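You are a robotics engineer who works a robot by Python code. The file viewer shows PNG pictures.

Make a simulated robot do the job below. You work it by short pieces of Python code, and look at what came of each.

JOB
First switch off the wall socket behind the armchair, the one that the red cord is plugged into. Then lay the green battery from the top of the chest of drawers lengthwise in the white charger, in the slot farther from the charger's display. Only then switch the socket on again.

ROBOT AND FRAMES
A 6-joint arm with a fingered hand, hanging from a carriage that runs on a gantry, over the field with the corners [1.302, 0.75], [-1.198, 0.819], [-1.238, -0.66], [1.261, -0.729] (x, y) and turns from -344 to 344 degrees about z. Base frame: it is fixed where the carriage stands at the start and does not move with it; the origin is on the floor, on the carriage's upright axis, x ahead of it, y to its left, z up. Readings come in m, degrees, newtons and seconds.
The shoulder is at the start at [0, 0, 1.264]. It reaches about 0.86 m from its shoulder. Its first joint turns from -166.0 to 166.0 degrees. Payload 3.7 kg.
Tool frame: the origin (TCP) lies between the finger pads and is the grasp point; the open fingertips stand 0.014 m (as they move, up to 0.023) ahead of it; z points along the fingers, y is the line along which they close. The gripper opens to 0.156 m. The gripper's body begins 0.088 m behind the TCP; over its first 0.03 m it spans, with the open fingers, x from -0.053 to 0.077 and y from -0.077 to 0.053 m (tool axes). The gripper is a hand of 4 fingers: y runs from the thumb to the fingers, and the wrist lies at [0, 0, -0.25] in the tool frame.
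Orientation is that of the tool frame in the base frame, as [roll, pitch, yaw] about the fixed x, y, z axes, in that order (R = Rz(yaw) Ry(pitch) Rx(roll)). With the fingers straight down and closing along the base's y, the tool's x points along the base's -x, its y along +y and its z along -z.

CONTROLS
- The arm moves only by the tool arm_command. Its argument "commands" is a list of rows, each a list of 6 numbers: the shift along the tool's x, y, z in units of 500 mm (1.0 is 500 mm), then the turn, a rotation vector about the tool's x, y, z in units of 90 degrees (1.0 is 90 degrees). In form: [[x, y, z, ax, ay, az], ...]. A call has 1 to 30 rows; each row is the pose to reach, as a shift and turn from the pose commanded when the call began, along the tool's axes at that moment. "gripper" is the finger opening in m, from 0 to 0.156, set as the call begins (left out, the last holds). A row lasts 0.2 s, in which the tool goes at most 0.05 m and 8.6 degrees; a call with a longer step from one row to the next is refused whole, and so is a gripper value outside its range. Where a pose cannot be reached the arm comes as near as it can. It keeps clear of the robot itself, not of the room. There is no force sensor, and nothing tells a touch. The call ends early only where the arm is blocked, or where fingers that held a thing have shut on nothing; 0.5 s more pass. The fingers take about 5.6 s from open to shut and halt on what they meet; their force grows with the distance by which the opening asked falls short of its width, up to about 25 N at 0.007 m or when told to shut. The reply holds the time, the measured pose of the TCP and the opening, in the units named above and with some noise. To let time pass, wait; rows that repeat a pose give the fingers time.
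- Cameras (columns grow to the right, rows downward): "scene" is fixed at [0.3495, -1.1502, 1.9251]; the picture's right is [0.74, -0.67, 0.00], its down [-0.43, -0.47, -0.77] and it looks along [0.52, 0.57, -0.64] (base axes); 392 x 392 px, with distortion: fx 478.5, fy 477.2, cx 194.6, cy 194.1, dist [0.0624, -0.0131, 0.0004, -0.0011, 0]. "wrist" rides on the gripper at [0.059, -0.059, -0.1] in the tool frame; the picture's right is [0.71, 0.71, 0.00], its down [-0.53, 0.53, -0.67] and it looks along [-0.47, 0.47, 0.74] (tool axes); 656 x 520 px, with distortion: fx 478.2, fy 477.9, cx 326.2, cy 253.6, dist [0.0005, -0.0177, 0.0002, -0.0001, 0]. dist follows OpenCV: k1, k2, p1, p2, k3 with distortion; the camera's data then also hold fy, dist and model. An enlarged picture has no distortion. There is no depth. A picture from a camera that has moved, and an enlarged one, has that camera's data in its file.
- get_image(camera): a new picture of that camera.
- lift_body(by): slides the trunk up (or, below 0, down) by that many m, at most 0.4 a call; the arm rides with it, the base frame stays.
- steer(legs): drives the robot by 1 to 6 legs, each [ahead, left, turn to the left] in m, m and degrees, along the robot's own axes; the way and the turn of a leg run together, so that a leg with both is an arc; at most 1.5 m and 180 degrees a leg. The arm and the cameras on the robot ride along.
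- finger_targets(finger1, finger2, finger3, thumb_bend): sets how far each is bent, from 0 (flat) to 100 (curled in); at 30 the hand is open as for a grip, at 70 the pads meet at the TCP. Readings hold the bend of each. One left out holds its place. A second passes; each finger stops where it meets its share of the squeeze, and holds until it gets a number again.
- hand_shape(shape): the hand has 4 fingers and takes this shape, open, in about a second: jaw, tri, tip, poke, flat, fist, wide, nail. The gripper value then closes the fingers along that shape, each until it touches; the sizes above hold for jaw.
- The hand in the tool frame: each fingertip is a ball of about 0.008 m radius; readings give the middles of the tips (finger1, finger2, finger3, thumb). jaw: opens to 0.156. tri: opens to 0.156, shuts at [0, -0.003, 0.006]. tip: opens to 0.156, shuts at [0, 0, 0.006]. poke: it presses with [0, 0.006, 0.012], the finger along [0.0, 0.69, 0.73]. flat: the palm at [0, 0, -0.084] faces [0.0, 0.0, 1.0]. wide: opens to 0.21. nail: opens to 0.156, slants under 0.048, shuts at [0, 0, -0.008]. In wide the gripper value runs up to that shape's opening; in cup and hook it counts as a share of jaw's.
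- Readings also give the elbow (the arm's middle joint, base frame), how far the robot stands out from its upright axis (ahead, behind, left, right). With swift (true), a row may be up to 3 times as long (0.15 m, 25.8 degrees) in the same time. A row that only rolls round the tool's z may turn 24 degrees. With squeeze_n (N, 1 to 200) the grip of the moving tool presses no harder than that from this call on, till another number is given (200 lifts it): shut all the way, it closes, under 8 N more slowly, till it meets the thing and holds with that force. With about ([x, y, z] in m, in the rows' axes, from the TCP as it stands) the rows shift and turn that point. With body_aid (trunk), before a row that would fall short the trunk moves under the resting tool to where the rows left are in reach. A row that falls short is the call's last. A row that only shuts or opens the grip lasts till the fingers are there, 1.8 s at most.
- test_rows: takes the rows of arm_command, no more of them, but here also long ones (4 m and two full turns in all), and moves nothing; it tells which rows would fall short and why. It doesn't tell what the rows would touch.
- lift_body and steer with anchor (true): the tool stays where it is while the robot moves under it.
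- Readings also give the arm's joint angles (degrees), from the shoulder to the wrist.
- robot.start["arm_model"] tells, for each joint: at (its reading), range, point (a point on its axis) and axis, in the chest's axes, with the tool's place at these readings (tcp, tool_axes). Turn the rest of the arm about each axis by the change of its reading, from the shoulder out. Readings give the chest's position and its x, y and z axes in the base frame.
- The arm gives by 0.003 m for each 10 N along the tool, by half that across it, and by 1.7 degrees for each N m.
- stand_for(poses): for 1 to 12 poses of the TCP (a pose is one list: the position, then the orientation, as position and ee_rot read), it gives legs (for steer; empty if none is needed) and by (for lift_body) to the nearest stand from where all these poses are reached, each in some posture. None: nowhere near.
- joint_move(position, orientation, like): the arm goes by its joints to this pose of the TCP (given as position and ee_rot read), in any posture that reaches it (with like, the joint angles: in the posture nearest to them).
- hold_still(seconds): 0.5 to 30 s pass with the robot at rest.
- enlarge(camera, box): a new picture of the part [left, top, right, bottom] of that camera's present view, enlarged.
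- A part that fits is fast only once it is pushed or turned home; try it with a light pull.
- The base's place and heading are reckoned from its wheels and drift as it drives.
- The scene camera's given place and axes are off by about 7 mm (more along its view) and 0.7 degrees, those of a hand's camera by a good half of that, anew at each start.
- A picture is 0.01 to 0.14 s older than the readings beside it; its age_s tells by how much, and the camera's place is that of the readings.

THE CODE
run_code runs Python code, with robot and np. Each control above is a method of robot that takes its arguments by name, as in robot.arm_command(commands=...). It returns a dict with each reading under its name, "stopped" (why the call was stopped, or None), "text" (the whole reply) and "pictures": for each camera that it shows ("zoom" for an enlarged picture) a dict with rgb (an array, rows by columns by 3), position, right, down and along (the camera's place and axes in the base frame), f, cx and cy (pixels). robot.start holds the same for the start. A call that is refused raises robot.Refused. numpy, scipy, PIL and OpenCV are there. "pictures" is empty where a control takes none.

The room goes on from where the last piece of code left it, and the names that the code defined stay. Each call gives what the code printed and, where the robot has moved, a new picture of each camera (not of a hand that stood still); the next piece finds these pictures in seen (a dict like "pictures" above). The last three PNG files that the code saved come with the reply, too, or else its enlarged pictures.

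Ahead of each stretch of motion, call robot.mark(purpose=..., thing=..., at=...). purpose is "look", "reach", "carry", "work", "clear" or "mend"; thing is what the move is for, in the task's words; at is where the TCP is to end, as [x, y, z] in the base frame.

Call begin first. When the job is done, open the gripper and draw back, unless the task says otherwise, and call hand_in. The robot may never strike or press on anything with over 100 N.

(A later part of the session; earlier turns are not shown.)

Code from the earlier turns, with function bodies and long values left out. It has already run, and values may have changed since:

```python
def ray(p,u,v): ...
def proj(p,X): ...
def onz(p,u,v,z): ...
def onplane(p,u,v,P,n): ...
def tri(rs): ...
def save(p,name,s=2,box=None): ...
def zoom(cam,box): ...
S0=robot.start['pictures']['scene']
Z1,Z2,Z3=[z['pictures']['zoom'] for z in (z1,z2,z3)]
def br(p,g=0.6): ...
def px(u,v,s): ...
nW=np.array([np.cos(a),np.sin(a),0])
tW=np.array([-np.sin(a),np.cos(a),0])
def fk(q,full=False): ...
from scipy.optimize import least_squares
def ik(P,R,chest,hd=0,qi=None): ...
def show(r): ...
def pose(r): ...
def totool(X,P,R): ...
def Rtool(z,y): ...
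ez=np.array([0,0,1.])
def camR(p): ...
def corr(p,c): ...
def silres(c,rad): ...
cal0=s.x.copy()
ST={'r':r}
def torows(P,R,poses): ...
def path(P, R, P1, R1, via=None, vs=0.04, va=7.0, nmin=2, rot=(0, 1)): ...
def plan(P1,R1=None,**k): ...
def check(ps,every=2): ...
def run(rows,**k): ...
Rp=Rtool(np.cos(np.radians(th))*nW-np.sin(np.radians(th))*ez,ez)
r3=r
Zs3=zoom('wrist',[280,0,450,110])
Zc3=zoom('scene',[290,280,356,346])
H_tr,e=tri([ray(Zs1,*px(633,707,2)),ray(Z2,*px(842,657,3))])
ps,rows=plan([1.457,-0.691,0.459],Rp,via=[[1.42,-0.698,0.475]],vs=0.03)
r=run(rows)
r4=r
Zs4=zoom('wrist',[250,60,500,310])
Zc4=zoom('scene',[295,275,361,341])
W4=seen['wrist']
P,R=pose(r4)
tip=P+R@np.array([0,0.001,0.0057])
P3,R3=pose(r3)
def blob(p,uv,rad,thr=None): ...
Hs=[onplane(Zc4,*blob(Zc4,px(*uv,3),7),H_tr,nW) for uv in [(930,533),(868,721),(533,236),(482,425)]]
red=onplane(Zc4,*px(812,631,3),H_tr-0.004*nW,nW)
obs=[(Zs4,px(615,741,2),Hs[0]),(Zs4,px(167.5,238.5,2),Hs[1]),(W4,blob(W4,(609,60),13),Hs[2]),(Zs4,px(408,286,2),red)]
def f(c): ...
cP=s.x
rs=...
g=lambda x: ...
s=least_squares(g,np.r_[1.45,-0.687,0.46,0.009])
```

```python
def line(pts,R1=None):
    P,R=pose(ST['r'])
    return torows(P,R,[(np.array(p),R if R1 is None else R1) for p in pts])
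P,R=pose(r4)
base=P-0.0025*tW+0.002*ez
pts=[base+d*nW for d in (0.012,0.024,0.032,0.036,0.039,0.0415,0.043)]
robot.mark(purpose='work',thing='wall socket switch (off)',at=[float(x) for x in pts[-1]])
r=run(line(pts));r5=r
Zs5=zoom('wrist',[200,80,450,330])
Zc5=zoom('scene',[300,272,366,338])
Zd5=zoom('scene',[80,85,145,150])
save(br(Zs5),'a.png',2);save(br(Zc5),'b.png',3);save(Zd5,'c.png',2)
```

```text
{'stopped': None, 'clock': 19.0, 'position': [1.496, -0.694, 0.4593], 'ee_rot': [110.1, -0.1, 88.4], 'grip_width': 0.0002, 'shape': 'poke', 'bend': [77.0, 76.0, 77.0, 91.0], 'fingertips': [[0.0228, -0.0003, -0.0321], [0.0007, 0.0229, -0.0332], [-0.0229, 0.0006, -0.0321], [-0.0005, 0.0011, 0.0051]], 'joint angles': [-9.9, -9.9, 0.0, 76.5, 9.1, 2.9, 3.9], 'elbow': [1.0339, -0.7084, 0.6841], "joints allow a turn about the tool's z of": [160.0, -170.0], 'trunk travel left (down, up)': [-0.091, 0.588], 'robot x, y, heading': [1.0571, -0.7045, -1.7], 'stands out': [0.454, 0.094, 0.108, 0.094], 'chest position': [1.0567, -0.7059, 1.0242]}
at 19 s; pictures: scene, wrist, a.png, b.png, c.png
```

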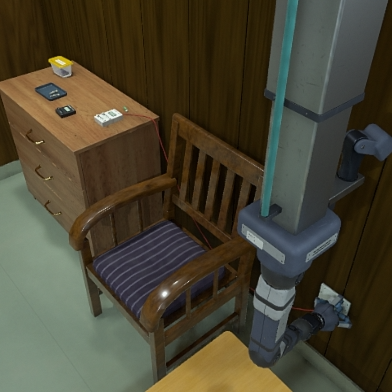

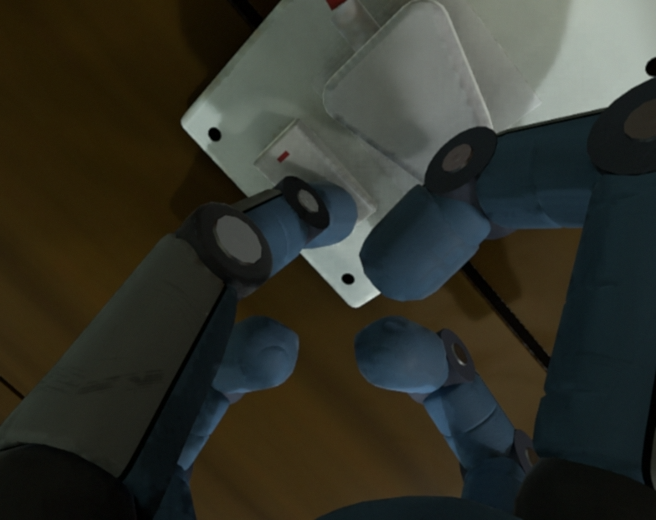

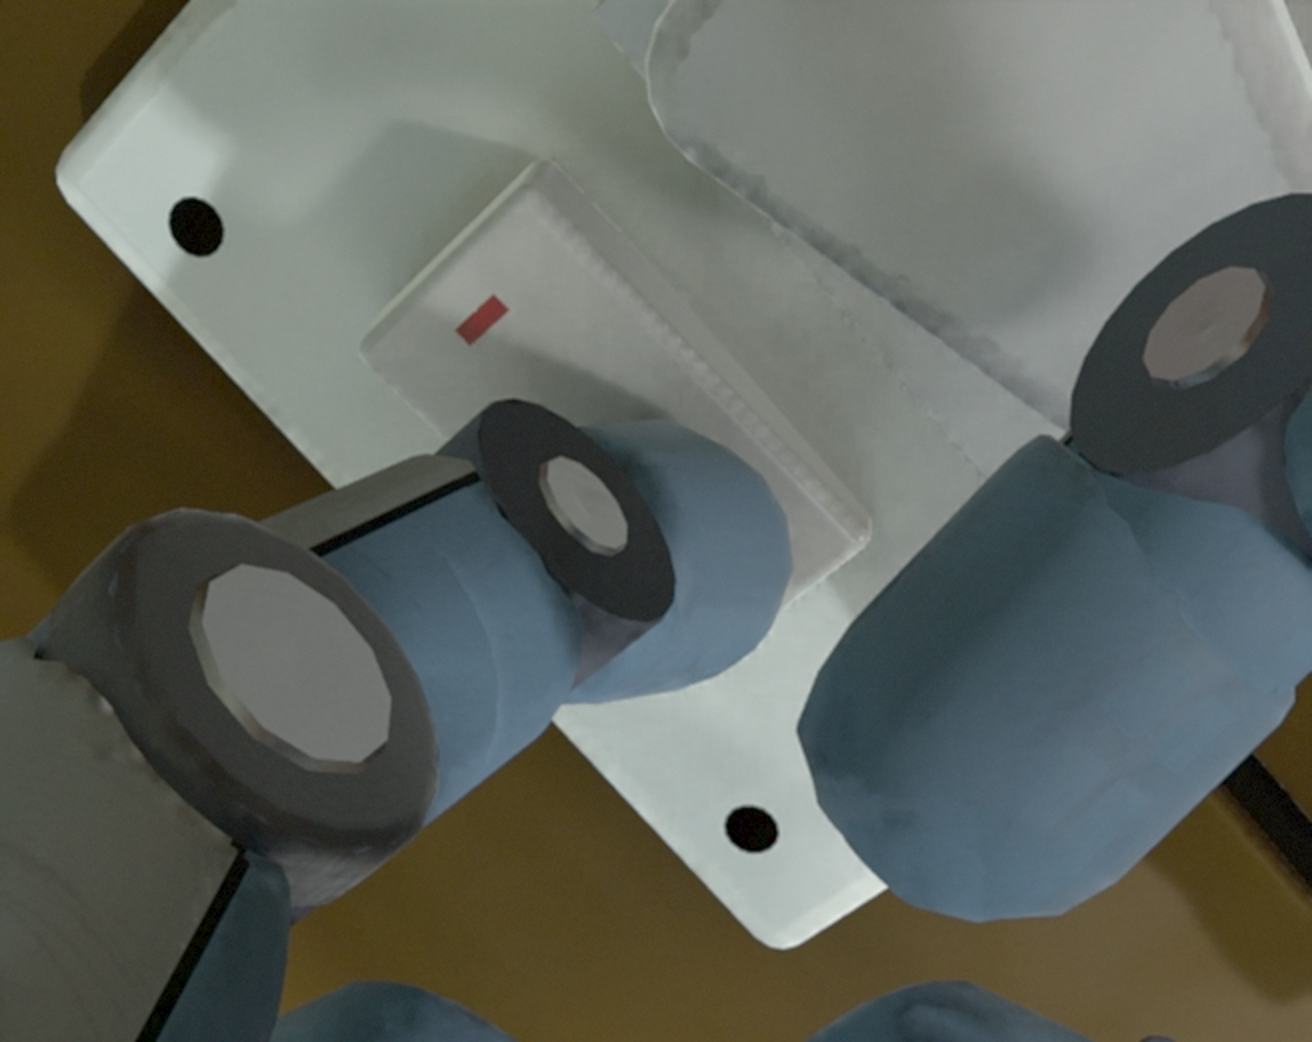

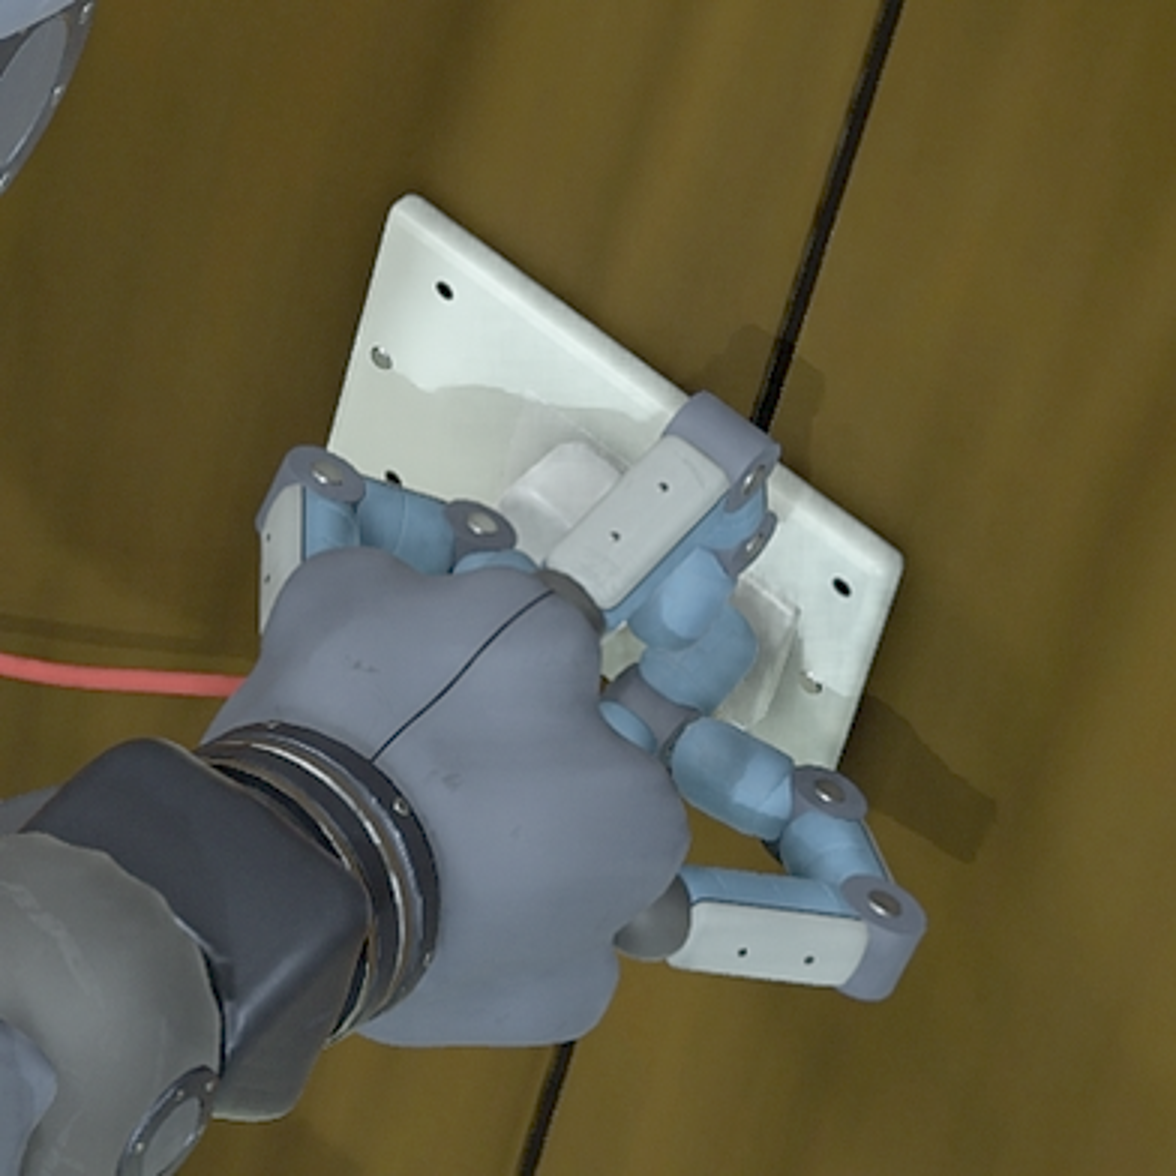

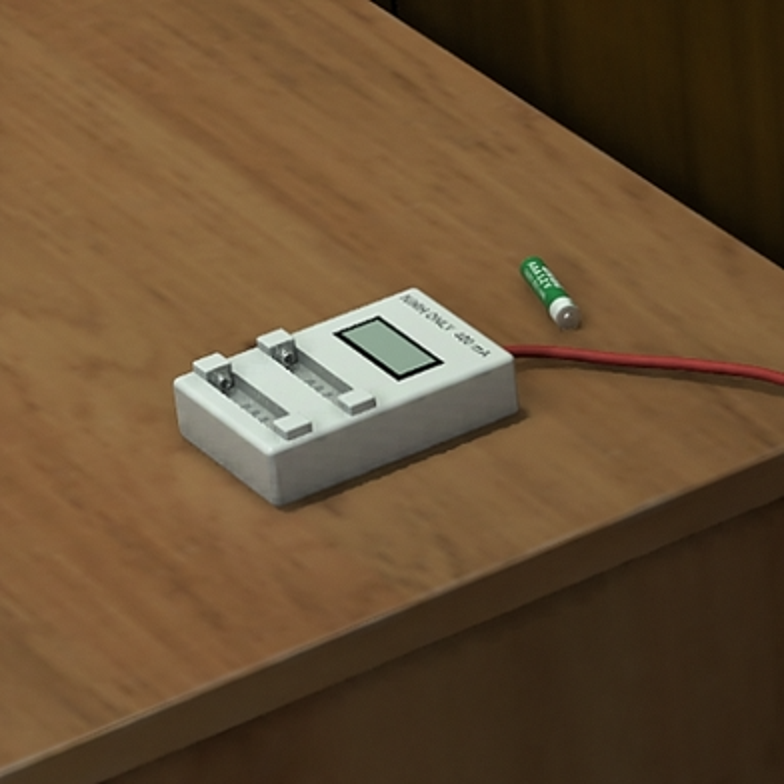

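```python
W5=seen['wrist']
Rd=Rtool(-ez,nW)
ps,rows=plan([1.31,-0.708,0.51],Rd,via=[[1.40,-0.693,0.46]],rot=(0.12,1),va=7.5)
check(ps,3)
t=robot.test_rows(commands=rows)['text'];print(t)
assert t.startswith('every row')
robot.mark(purpose='clear',thing='wall socket switch',at=[1.31,-0.708,0.51])
r=run(rows);r6=r
assert r['stopped'] is None
robot.mark(purpose='reach',thing='green battery',at=[1.465,0.578,0.785])
r=robot.lift_body(by=0.4);ST['r']=r;show(r)
Zoff=zoom('scene',[300,268,366,334]);save(Zoff,'a.png',2)
```

```text
0 [ 1.482 -0.694  0.46 ] [-11. -12.   0.  78.  10.   3.   5.] 0.0 el [ 1.02 -0.71  0.69] wr [ 1.25 -0.69  0.55]
3 [ 1.429 -0.695  0.466] [-11. -20.   0. 102.  10. -31.   2.] 0.0 el [ 0.98 -0.72  0.69] wr [ 1.23 -0.69  0.62]
6 [ 1.379 -0.699  0.479] [ -9. -18.   0. 117.  13. -69.  -4.] 0.0 el [ 0.99 -0.72  0.69] wr [ 1.25 -0.7   0.7 ]
9 [ 1.329 -0.705  0.5  ] [  -2.  -10.    0.  121.   -1. -103.    3.] 0.0 el [ 1.03 -0.71  0.68] wr [ 1.29 -0.7   0.75]
11 [ 1.31  -0.708  0.51 ] [  -1.   -6.    0.  121.   -0. -114.    1.] 0.0 el [ 1.05 -0.71  0.68] wr [ 1.31 -0.71  0.76]
would fall short: row 9, 10, 11, 12 (row 9: the arm can't take that pose from this posture; short by 0.019 m and 7.0 degrees; another posture of the arm reaches the last pose; with body_aid the robot looks for a place from which the rows are in reach)
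fingertips at the last pose, as now bent (base frame): [[1.314, -0.686, 0.543], [1.336, -0.71, 0.543], [1.313, -0.732, 0.543], [1.314, -0.709, 0.506]]
Traceback (most recent call last):
  File "code20", line 7, in <module>
    assert t.startswith('every row')
           ~~~~~~~~~~~~^^^^^^^^^^^^^
AssertionError
at 19 s; pictures: scene, wrist
```

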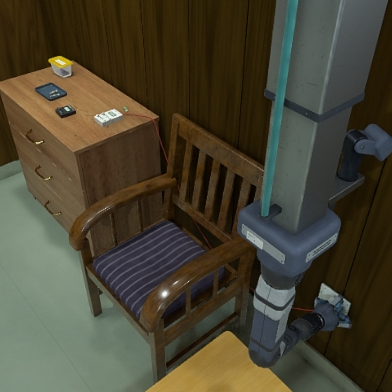

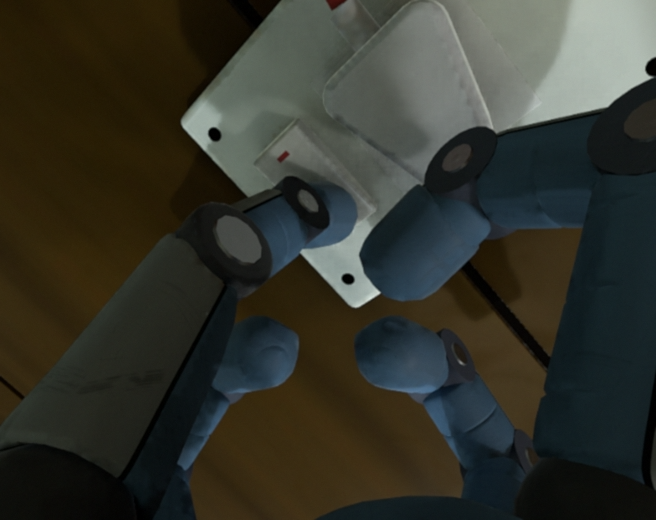

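```python
ch=np.array(ST['r']['chest position'])
def Rtilt(th): return Rtool(np.cos(np.radians(th))*nW-np.sin(np.radians(th))*ez,np.sin(np.radians(th))*nW+np.cos(np.radians(th))*ez)
for tgt,th in [([1.31,-0.708,0.51],60),([1.31,-0.708,0.51],70),([1.31,-0.708,0.51],75),([1.31,-0.708,0.45],90),([1.31,-0.708,0.40],90),([1.31,-0.708,0.36],90),([1.42,-0.708,0.40],90),([1.42,-0.708,0.36],90),([1.33,-0.708,0.60],50)]:
    ps,rows=plan(tgt,Rtilt(th),via=[[1.40,-0.693,0.46]],rot=(0.12,1),va=7.5)
    q=np.array(ST['r']['joint angles']);qs=[]
    for p,rr in ps:
        q,e,_=ik(p,rr,ch,-1.7,q);qs.append(q)
    qs=np.array(qs)
    print(tgt,th,'j3',qs[:,3].round(),'j5',qs[:,5].round());print('   ',robot.test_rows(commands=rows)['text'].split('\n')[0][:170])
```

```text
[1.31, -0.708, 0.51] 60 j3 [ 78.  86.  97. 106. 115. 122. 128. 131.] j5 [  3.  -4. -17. -29. -42. -55. -66. -70.]
    every row is in reach
[1.31, -0.708, 0.51] 70 j3 [ 78.  86.  97. 105. 113. 119. 125. 129. 130.] j5 [  3.  -5. -19. -32. -45. -59. -72. -83. -88.]
    would fall short: row 8, 9 (row 8: the arm can't take that pose from this posture; short by 0.011 m and 3.0 degrees; another posture of the arm reaches the last pose; wit
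[1.31, -0.708, 0.51] 75 j3 [ 78.  86.  95. 103. 110. 116. 121. 125. 128. 129.] j5 [  3.  -4. -17. -30. -43. -56. -69. -82. -91. -96.]
    would fall short: row 8, 9, 10 (row 8: the arm can't take that pose from this posture; short by 0.007 m and 2.0 degrees; another posture of the arm reaches the last pose;
[1.31, -0.708, 0.45] 90 j3 [ 78.  85.  93. 100. 105. 109. 112. 113. 112. 112. 110. 109.] j5 [   3.   -4.  -17.  -29.  -41.  -53.  -64.  -74.  -84.  -92.  -99. -101.]
    would fall short: row 10, 11, 12 (row 10: the arm can't take that pose from this posture; short by 0.015 m and 7.0 degrees; another posture of the arm reaches the last po
[1.31, -0.708, 0.4] 90 j3 [ 78.  84.  92.  98. 103. 106. 107. 107. 106. 103. 100.  98.] j5 [  4.  -4. -16. -28. -39. -50. -60. -69. -77. -84. -89. -90.]
    every row is in reach
[1.31, -0.708, 0.36] 90 j3 [ 78.  84.  91.  97. 101. 103. 103. 102. 100.  96.  91.  88.] j5 [  4.  -3. -16. -27. -38. -48. -57. -65. -71. -77. -81. -82.]
    every row is in reach
[1.42, -0.708, 0.4] 90 j3 [ 78.  84.  92.  97. 100. 102. 101.  99.  94.  88.  80.  76.] j5 [  4.  -4. -17. -29. -40. -51. -61. -70. -77. -83. -86. -87.]
    every row is in reach
[1.42, -0.708, 0.36] 90 j3 [78. 84. 91. 95. 98. 99. 98. 94. 88. 80. 70. 64.] j5 [  4.  -4. -16. -28. -39. -49. -58. -66. -72. -76. -78. -78.]
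    every row is in reach
[1.33, -0.708, 0.6] 50 j3 [ 78.  88. 101. 113. 124. 134. 143. 145.] j5 [  3.  -4. -18. -31. -44. -57. -68. -74.]
    would fall short: row 8 (row 8: joint 4 at its end (1 is at the shoulder); short by 0.016 m and 2.0 degrees; another posture of the arm reaches the last pose; with body_a
at 19 s; pictures: scene, wrist
```

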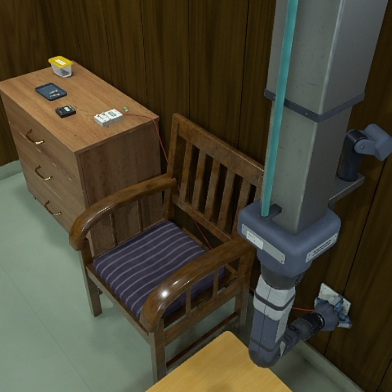

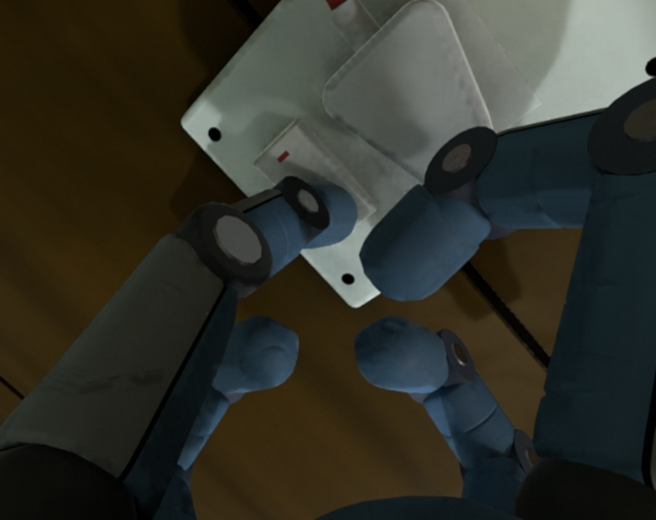

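```python
ps,rows=plan([1.27,-0.708,0.445],Rtilt(75),via=[[1.40,-0.693,0.46]],rot=(0.12,1),va=7.5)
check(ps,3)
t=robot.test_rows(commands=rows)['text'];print(t)
assert t.startswith('every row')
robot.mark(purpose='clear',thing='wall socket switch',at=[1.27,-0.708,0.445])
r=run(rows);r6=r
assert r['stopped'] is None
robot.mark(purpose='reach',thing='green battery',at=[1.465,0.578,0.785])
for b in (0.4,0.1):
    r=robot.lift_body(by=b);ST['r']=r
show(r)
Zoff=zoom('scene',[300,268,366,334]);save(Zoff,'a.png',2)
```

```text
0 [ 1.482 -0.694  0.459] [-11. -12.   0.  78.  10.   3.   5.] 0.0 el [ 1.02 -0.71  0.69] wr [ 1.25 -0.69  0.55]
3 [ 1.411 -0.696  0.457] [-12. -22.   0. 101.  11. -28.   3.] 0.0 el [ 0.96 -0.72  0.7 ] wr [ 1.21 -0.69  0.61]
6 [ 1.332 -0.702  0.451] [ -9. -26.   0. 116.   9. -59.   0.] 0.0 el [ 0.94 -0.72  0.7 ] wr [ 1.21 -0.7   0.67]
9 [ 1.27  -0.708  0.445] [ -4. -26.   0. 120.   6. -79.  -1.] 0.0 el [ 0.94 -0.71  0.7 ] wr [ 1.21 -0.71  0.69]
every row is in reach
fingertips at the last pose, as now bent (base frame): [[1.266, -0.686, 0.477], [1.287, -0.709, 0.483], [1.264, -0.732, 0.477], [1.276, -0.709, 0.442]]
{'stopped': None, 'clock': 21.5, 'position': [1.2726, -0.7097, 0.4449], 'ee_rot': [164.8, 0.0, 88.6], 'grip_width': 0.0002, 'shape': 'poke', 'bend': [77.0, 76.0, 77.0, 90.0], 'fingertips': [[0.0228, -0.0003, -0.0321], [0.0007, 0.0229, -0.0332], [-0.0229, 0.0006, -0.0321], [-0.0001, -0.0005, 0.0063]], 'joint angles': [-1.9, -26.1, 0.0, 120.0, 1.8, -78.9, -0.3], 'elbow': [0.9393, -0.707, 0.7039], "joints allow a turn about the tool's z of": [180.0, -170.0], 'trunk travel left (down, up)': [-0.091, 0.588], 'robot x, y, heading': [1.0571, -0.7045, -1.7], 'stands out': [0.316, 0.174, 0.094, 0.094], 'chest position': [1.0584, -0.7055, 1.0241]}
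{'stopped': None, 'clock': 28.6, 'position': [1.2726, -0.7098, 0.9426], 'ee_rot': [164.8, 0.0, 88.5], 'grip_width': 0.0002, 'shape': 'poke', 'bend': [77.0, 76.0, 77.0, 90.0], 'fingertips': [[0.0228, -0.0003, -0.0321], [0.0007, 0.0229, -0.0332], [-0.0229, 0.0006, -0.0321], [-0.0001, -0.0005, 0.0063]], 'joint angles': [-2.4, -26.0, 0.0, 119.7, 3.0, -78.6, -0.9], 'elbow': [0.941, -0.7088, 1.2021], 'trunk travel left (down, up)': [-0.591, 0.088], 'robot x, y, heading': [1.0571, -0.7045, -1.7], 'stands out': [0.316, 0.174, 0.094, 0.094], 'chest position': [1.0572, -0.7045, 1.525]}
at 29 s; pictures: scene, wrist, a.png
```

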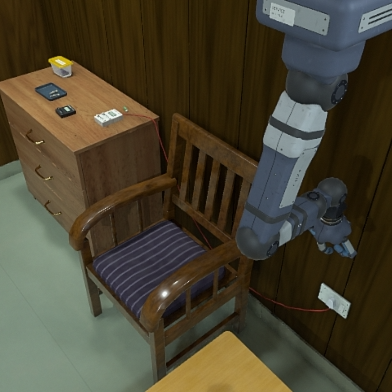

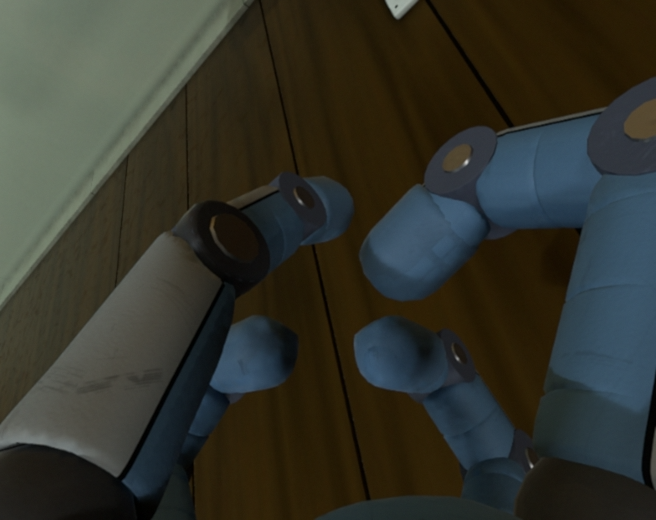

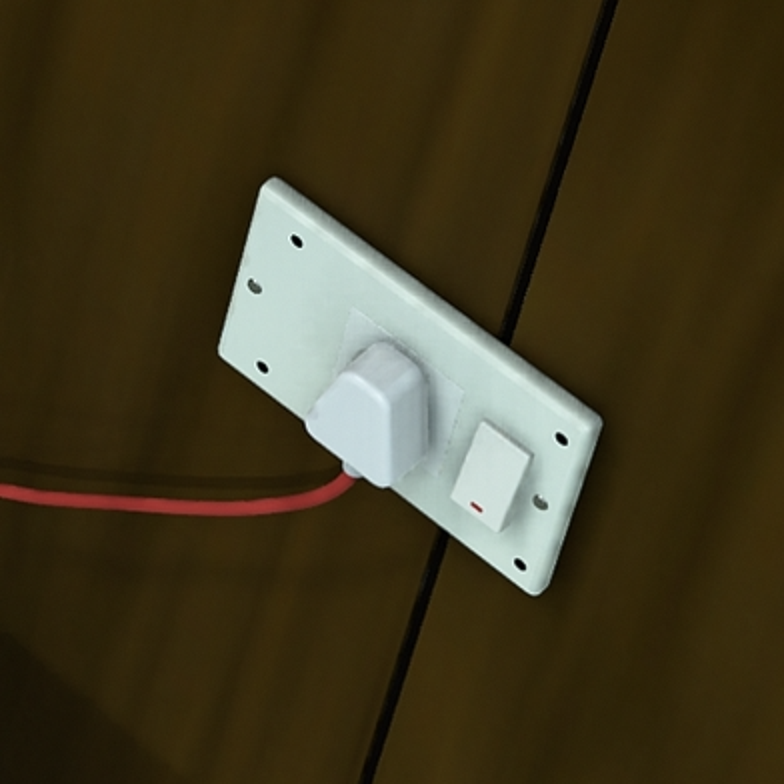

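```python
def leg_to(x,y):
    X,Y,h=ST['r']['robot x, y, heading'];h=np.radians(h);d=np.array([x-X,y-Y])
    return [float(d@[np.cos(h),np.sin(h)]),float(d@[-np.sin(h),np.cos(h)]),0]
robot.mark(purpose='reach',thing='green battery',at=[1.465,0.578,0.785])
r=robot.steer(legs=[leg_to(1.17,0.60)]);ST['r']=r;show(r)
assert r['stopped'] is None
r=robot.hand_shape(shape='nail');ST['r']=r;show(r);r7=r
```

```text
{'stopped': None, 'clock': 35.1, 'position': [1.3891, 0.578, 0.9452], 'ee_rot': [164.9, 0.0, 88.4], 'grip_width': 0.0002, 'shape': 'poke', 'bend': [77.0, 76.0, 77.0, 90.0], 'fingertips': [[0.0228, -0.0003, -0.0321], [0.0007, 0.0229, -0.0332], [-0.0229, 0.0006, -0.0321], [-0.0001, -0.0005, 0.0063]], 'joint angles': [-2.4, -26.0, 0.0, 119.9, 2.9, -78.8, -0.9], 'elbow': [1.0565, 0.5803, 1.2031], 'trunk travel left (down, up)': [-0.591, 0.088], 'robot x, y, heading': [1.1727, 0.5831, -1.8], 'stands out': [0.316, 0.174, 0.094, 0.094], 'chest position': [1.173, 0.5815, 1.5239]}
{'stopped': None, 'clock': 36.0, 'position': [1.3891, 0.5784, 0.9453], 'ee_rot': [164.9, 0.0, 88.4], 'grip_width': 0.1512, 'shape': 'nail', 'bend': [9.0, 32.0, 9.0, 31.0], 'fingertips': [[0.1112, -0.0006, -0.0082], [-0.0001, 0.0831, 0.0069], [-0.1105, 0.0003, -0.0077], [0.0001, -0.0843, 0.0066]], 'joint angles': [-2.4, -26.0, 0.0, 119.9, 2.9, -78.8, -0.9], 'elbow': [1.0551, 0.5804, 1.2033], 'trunk travel left (down, up)': [-0.591, 0.088], 'robot x, y, heading': [1.1727, 0.5832, -1.8], 'stands out': [0.316, 0.174, 0.125, 0.119], 'chest position': [1.173, 0.5817, 1.5239]}
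at 36 s; pictures: scene, wrist
```

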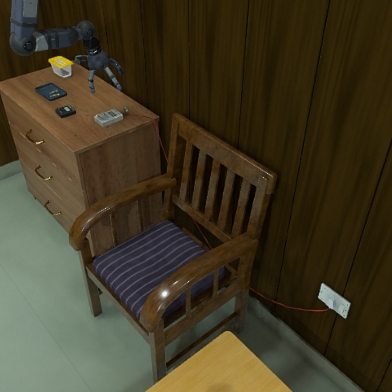

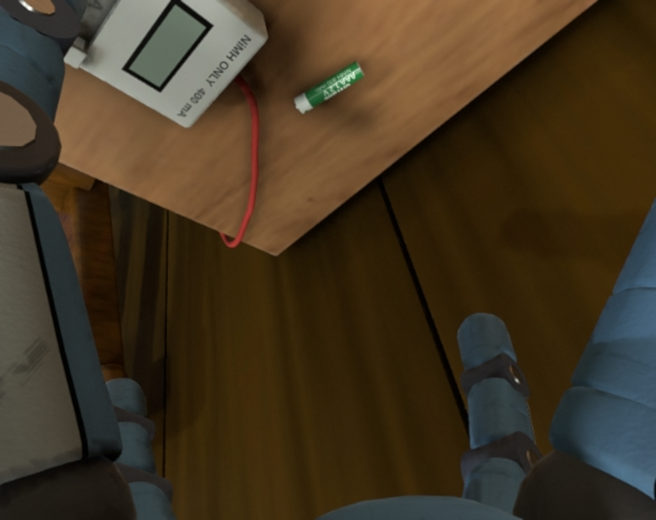

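```python
W7=seen['wrist']
Zb7=zoom('wrist',[274,44,384,132])
Zk7=zoom('wrist',[50,0,290,180])
Zc7=zoom('scene',[78,84,143,149])
save(Zb7,'a.png',2);save(Zk7,'b.png',2);save(br(Zc7,.8),'c.png',5,box=(80,110,330,280))
```

```text
at 36 s; pictures: a.png, b.png, c.png
```

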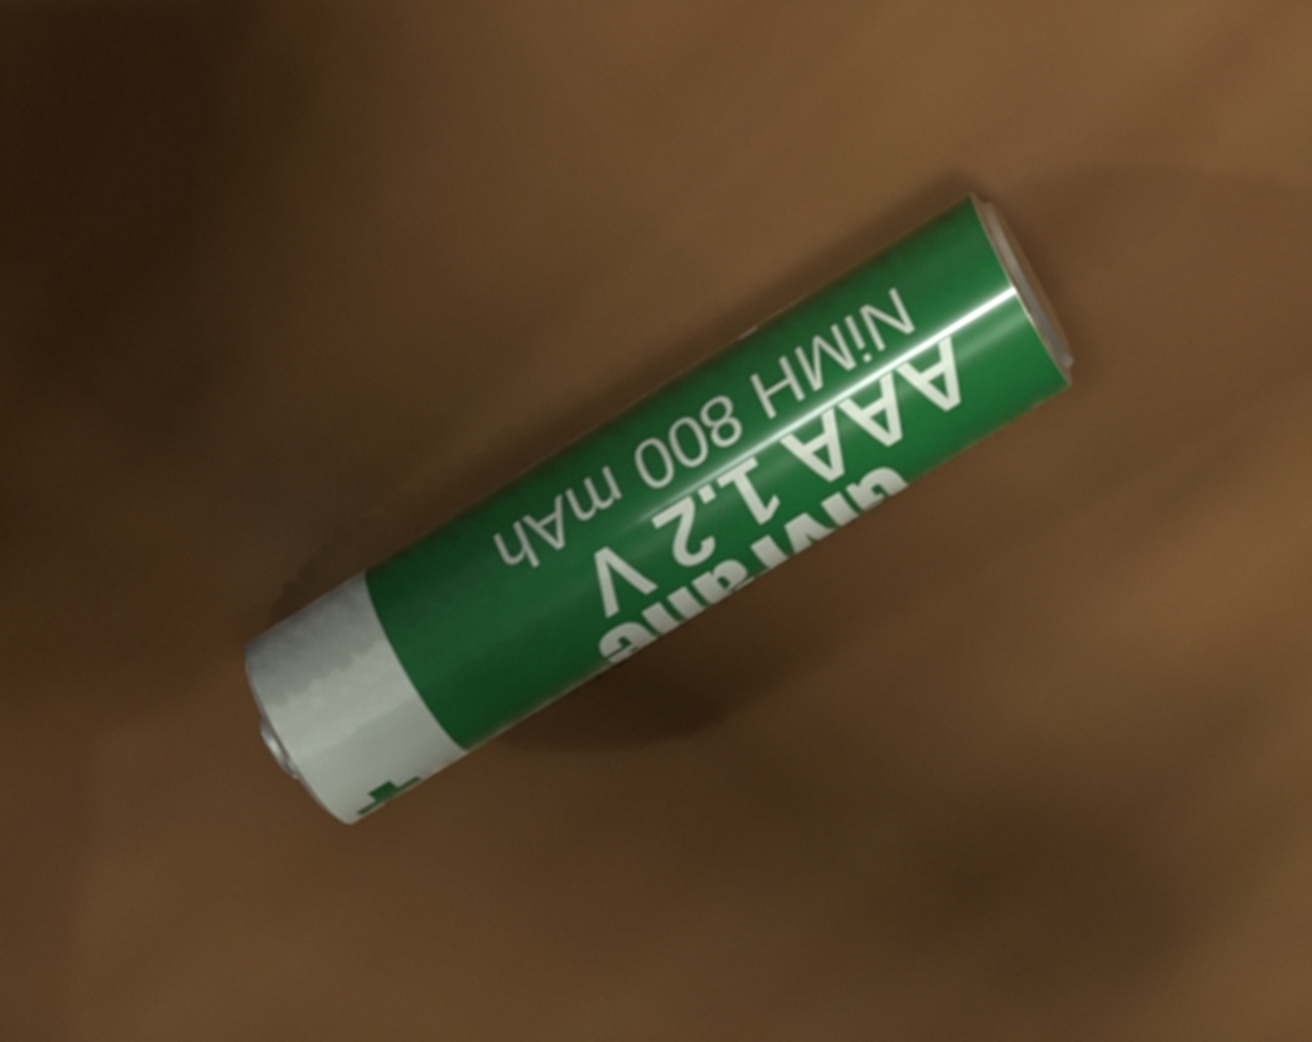

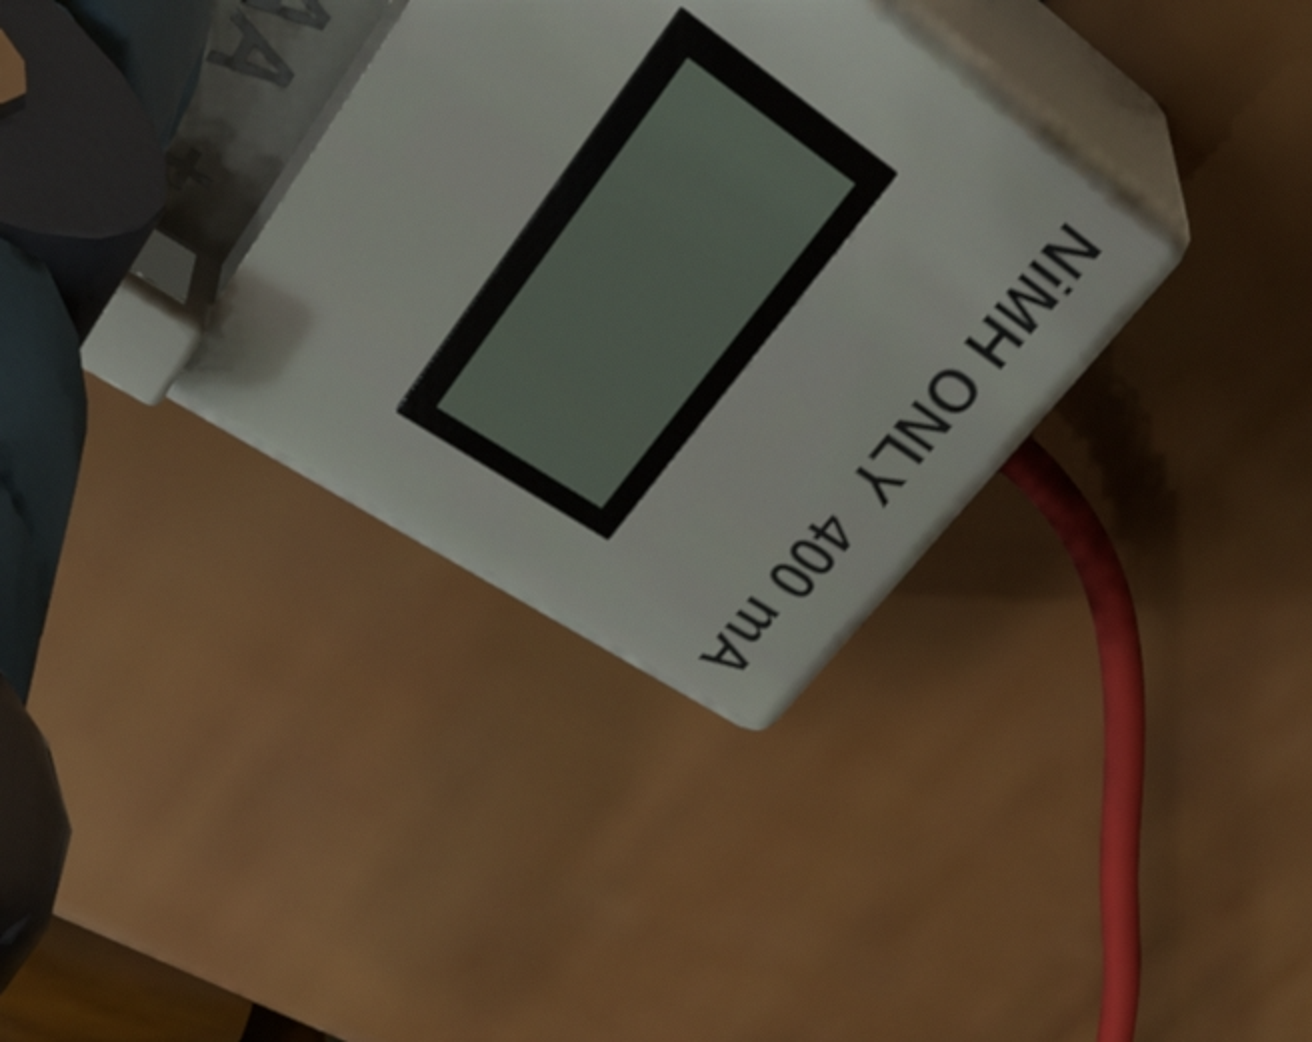

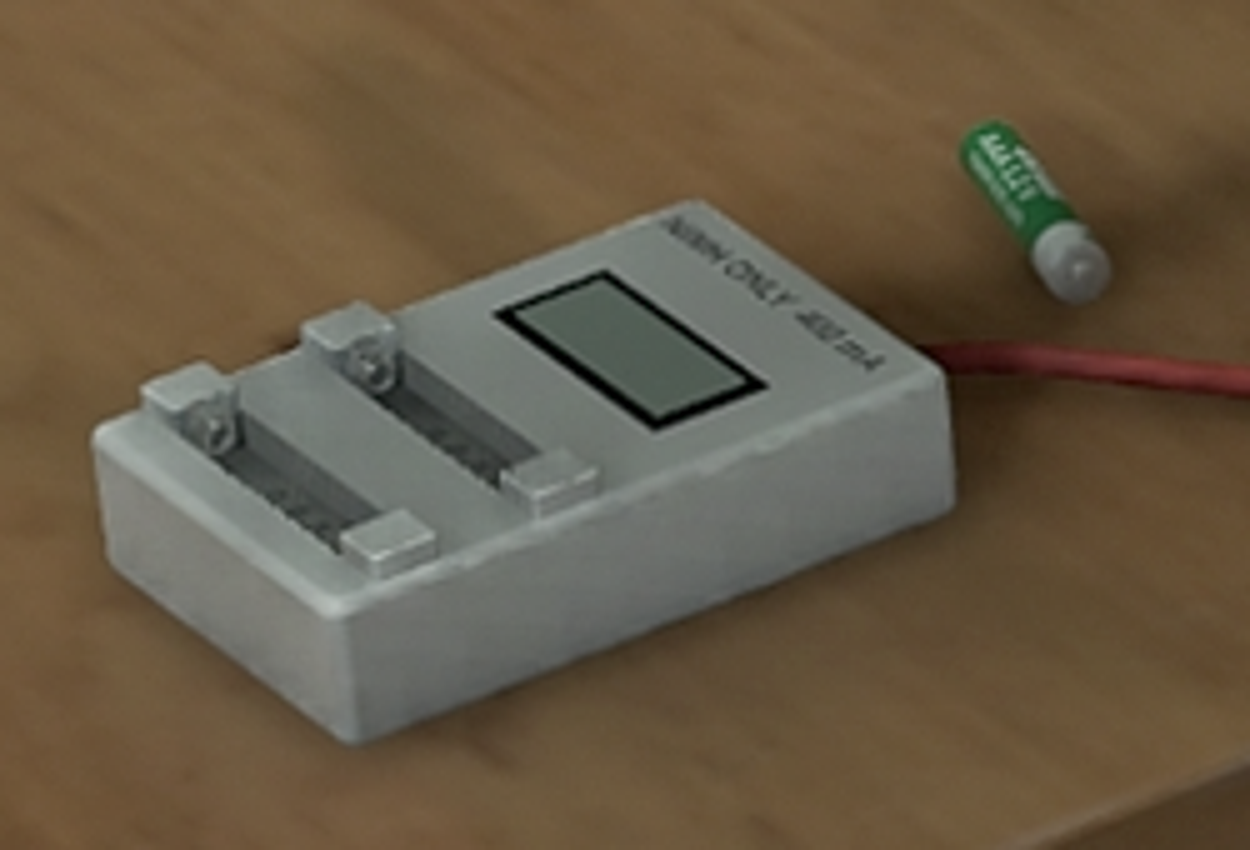

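```python
def pc7(u,v): return tuple(np.array(px(u,v,5))+[80,110])
for nm,c in (('nominal',np.zeros(6)),('cal0',cal0)):
    print(nm)
    B=corr(Zb7,c);K=corr(Zk7,c)
    print(' nub',tri([ray(B,*px(277,752,2)),ray(Zc7,*pc7(1082,270))]))
    print(' corner',tri([ray(corr(W7,c),277,255.5),ray(Z1,*px(1,1,1))]) if 0 else tri([ray(corr(W7,c),277,255.5),ray(S0,*px(477,350,3))]))
    for a_,b_ in [((682,8),(493,313)),((897,173),(606,268)),((608,540),(771,385)),((397,410),(657,432))]:
        print(' disp',tri([ray(K,*px(*a_,2)),ray(Zc7,*pc7(*b_))]))
    for z in (0.775,0.785,0.795):
        m=onz(B,*px(1031,283,2),z);p_=onz(B,*px(277,752,2),z)
        o,d1=ray(B,*px(366,572,2));o,d2=ray(B,*px(468,750,2));cc=onz(B,*px(417,661,2),z)
        print(' z',z,'mid',(m+p_)/2,'len',np.linalg.norm(m-p_),'dia',np.arccos(d1@d2)*np.linalg.norm(cc-o),'ang',np.degrees(np.arctan2(*(m-p_)[[1,0]])))
```

```text
nominal
 nub (array([1.4453, 0.535 , 0.7899]), [3.8041553037011943e-06, 3.8041553039111526e-06])
 corner (array([1.534 , 0.4118, 0.7813]), [0.0004402697945655953, 0.000440269794565649])
 disp (array([1.3532, 0.5548, 0.8102]), [0.0015994352817086846, 0.001599435281708456])
 disp (array([1.3732, 0.5543, 0.8105]), [0.0012854557137362643, 0.0012854557137357723])
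 disp (array([1.3725, 0.5098, 0.8095]), [0.0011977798295407017, 0.0011977798295410799])
 disp (array([1.3524, 0.5104, 0.8091]), [0.0014920536623288614, 0.0014920536623288024])
 z 0.775 mid [1.4602 0.5503 0.775 ] len 0.04537266856617321 dia 0.01025693722375923 ang 74.23106927642088
 z 0.785 mid [1.4541 0.5538 0.785 ] len 0.04356715051737993 dia 0.009848782141237971 ang 74.2310692764207
 z 0.795 mid [1.448  0.5574 0.795 ] len 0.0417616324685868 dia 0.009440627058716716 ang 74.23106927642088
cal0
 nub (array([1.4445, 0.5346, 0.79  ]), [0.0004860654252654563, 0.00048606542526538025])
 corner (array([1.5328, 0.4112, 0.7812]), [0.0013183240180545048, 0.0013183240180542222])
 disp (array([1.3516, 0.5538, 0.8107]), [0.0006591571988790143, 0.0006591571988792103])
 disp (array([1.3719, 0.5533, 0.8109]), [0.0005471712385959339, 0.0005471712385961421])
 disp (array([1.3708, 0.5083, 0.8103]), [0.0004469313016828111, 0.00044693130168282084])
 disp (array([1.3505, 0.5088, 0.81  ]), [0.0005806174973991393, 0.0005806174973990621])
 z 0.775 mid [1.4589 0.5506 0.775 ] len 0.04614528643591048 dia 0.010443677601134141 ang 73.7842565111503
 z 0.785 mid [1.453 0.554 0.785] len 0.044364285905421255 dia 0.010040598613343856 ang 73.7842565111501
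 z 0.795 mid [1.4471 0.5573 0.795 ] len 0.04258328537493186 dia 0.009637519625553571 ang 73.78425651115012
at 36 s; pictures: none, as the robot has not moved
```

```python
def Rdown(axis_deg):
    a=np.radians(axis_deg-90);return Rtool(-ez,[np.cos(a),np.sin(a),0])
Rg=Rdown(74.0)
ps,rows=plan([1.453,0.554,0.832],Rg,via=[[1.44,0.559,0.885]],nmin=18)
check(ps,4)
t=robot.test_rows(commands=rows)['text'];print(t)
assert t.startswith('every row')
robot.mark(purpose='reach',thing='green battery',at=[1.453,0.554,0.832])
r=run(rows,gripper=0.022)
import time;time.sleep(1.5)
r=robot.get_image(camera='wrist');show(r)
```

```text
0 [1.391 0.578 0.943] [ -3. -25.   0. 119.   4. -79.  -1.] 0.0 el [1.06 0.58 1.2 ] wr [1.33 0.58 1.19]
4 [1.41  0.571 0.919] [  0. -20.   0. 111.   1. -80.   1.] 0.0 el [1.09 0.58 1.19] wr [1.36 0.57 1.16]
8 [1.428 0.564 0.892] [  2. -13.   0. 101.   1. -79.   4.] 0.0 el [1.13 0.58 1.19] wr [1.39 0.57 1.14]
12 [1.442 0.558 0.863] [  3.  -7.   0.  90.   1. -78.   6.] 0.0 el [1.17 0.58 1.18] wr [1.42 0.56 1.11]
16 [1.452 0.554 0.835] [  4.  -1.   0.  77.   0. -75.  10.] 0.0 el [1.2  0.58 1.18] wr [1.45 0.55 1.08]
17 [1.453 0.554 0.832] [  4.  -0.   0.  75.   0. -75.  10.] 0.0 el [1.21 0.58 1.18] wr [1.45 0.55 1.08]
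every row is in reach
fingertips at the last pose, as now bent (base frame): [[1.483, 0.66, 0.84], [1.532, 0.53, 0.825], [1.421, 0.446, 0.84], [1.371, 0.576, 0.825]]
{'stopped': None, 'clock': 40.1, 'position': [1.4514, 0.553, 0.8323], 'ee_rot': [-179.7, 0.1, 74.0], 'grip_width': 0.0215, 'shape': 'nail', 'bend': [2.0, 70.0, 1.0, 58.0], 'fingertips': [[0.115, -0.0001, -0.0119], [-0.0004, 0.0194, -0.0075], [-0.1154, 0.0003, -0.0107], [0.0002, -0.0187, -0.0082]], 'joint angles': [3.9, -0.3, 0.0, 75.4, 0.2, -75.2, 9.9], 'elbow': [1.2073, 0.581, 1.1852], "joints allow a turn about the tool's z of": [160.0, -180.0], 'trunk travel left (down, up)': [-0.591, 0.088], 'robot x, y, heading': [1.1727, 0.5832, -1.8], 'stands out': [0.352, 0.094, 0.105, 0.144], 'chest position': [1.1729, 0.5817, 1.5239]}
{'stopped': None, 'taken': ''}
at 40 s; pictures: scene, wrist
```

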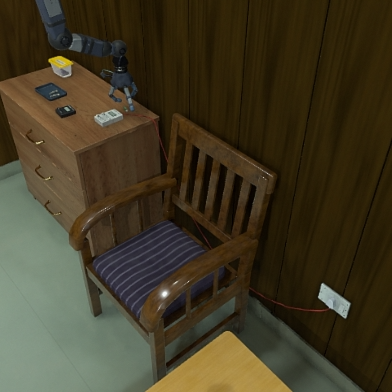

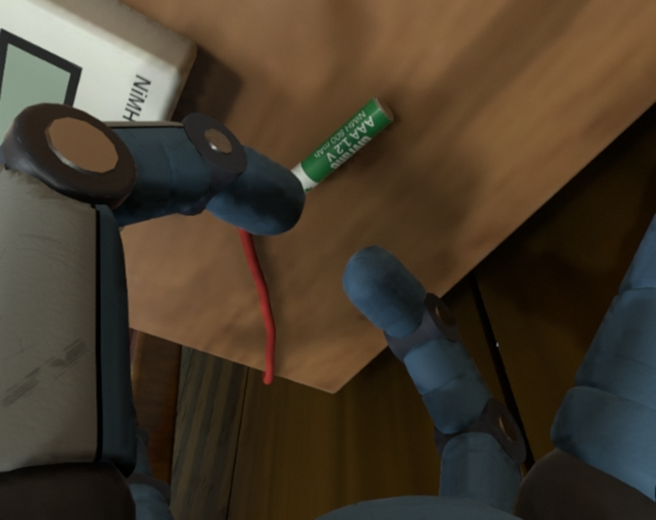

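```python
r8=ST['r'];W8=seen['wrist']
Zb8=zoom('wrist',[190,80,470,345])
Zk8=zoom('wrist',[0,0,300,240])
Zc8=zoom('scene',[88,70,153,135])
save(br(Zb8,.7),'a.png',2);save(br(Zk8,.7),'b.png',2);save(br(Zc8,.7),'c.png',3)
for p in (W8,Zb8,Zk8): print(p['position'],p['along'])
```

```text
[1.4109 0.6252 0.9303] [ 0.3217 -0.5847 -0.7447]
[1.4109 0.6252 0.9303] [ 0.3217 -0.5847 -0.7447]
[1.4109 0.6252 0.9303] [ 0.3217 -0.5847 -0.7447]
at 40 s; pictures: a.png, b.png, c.png
```

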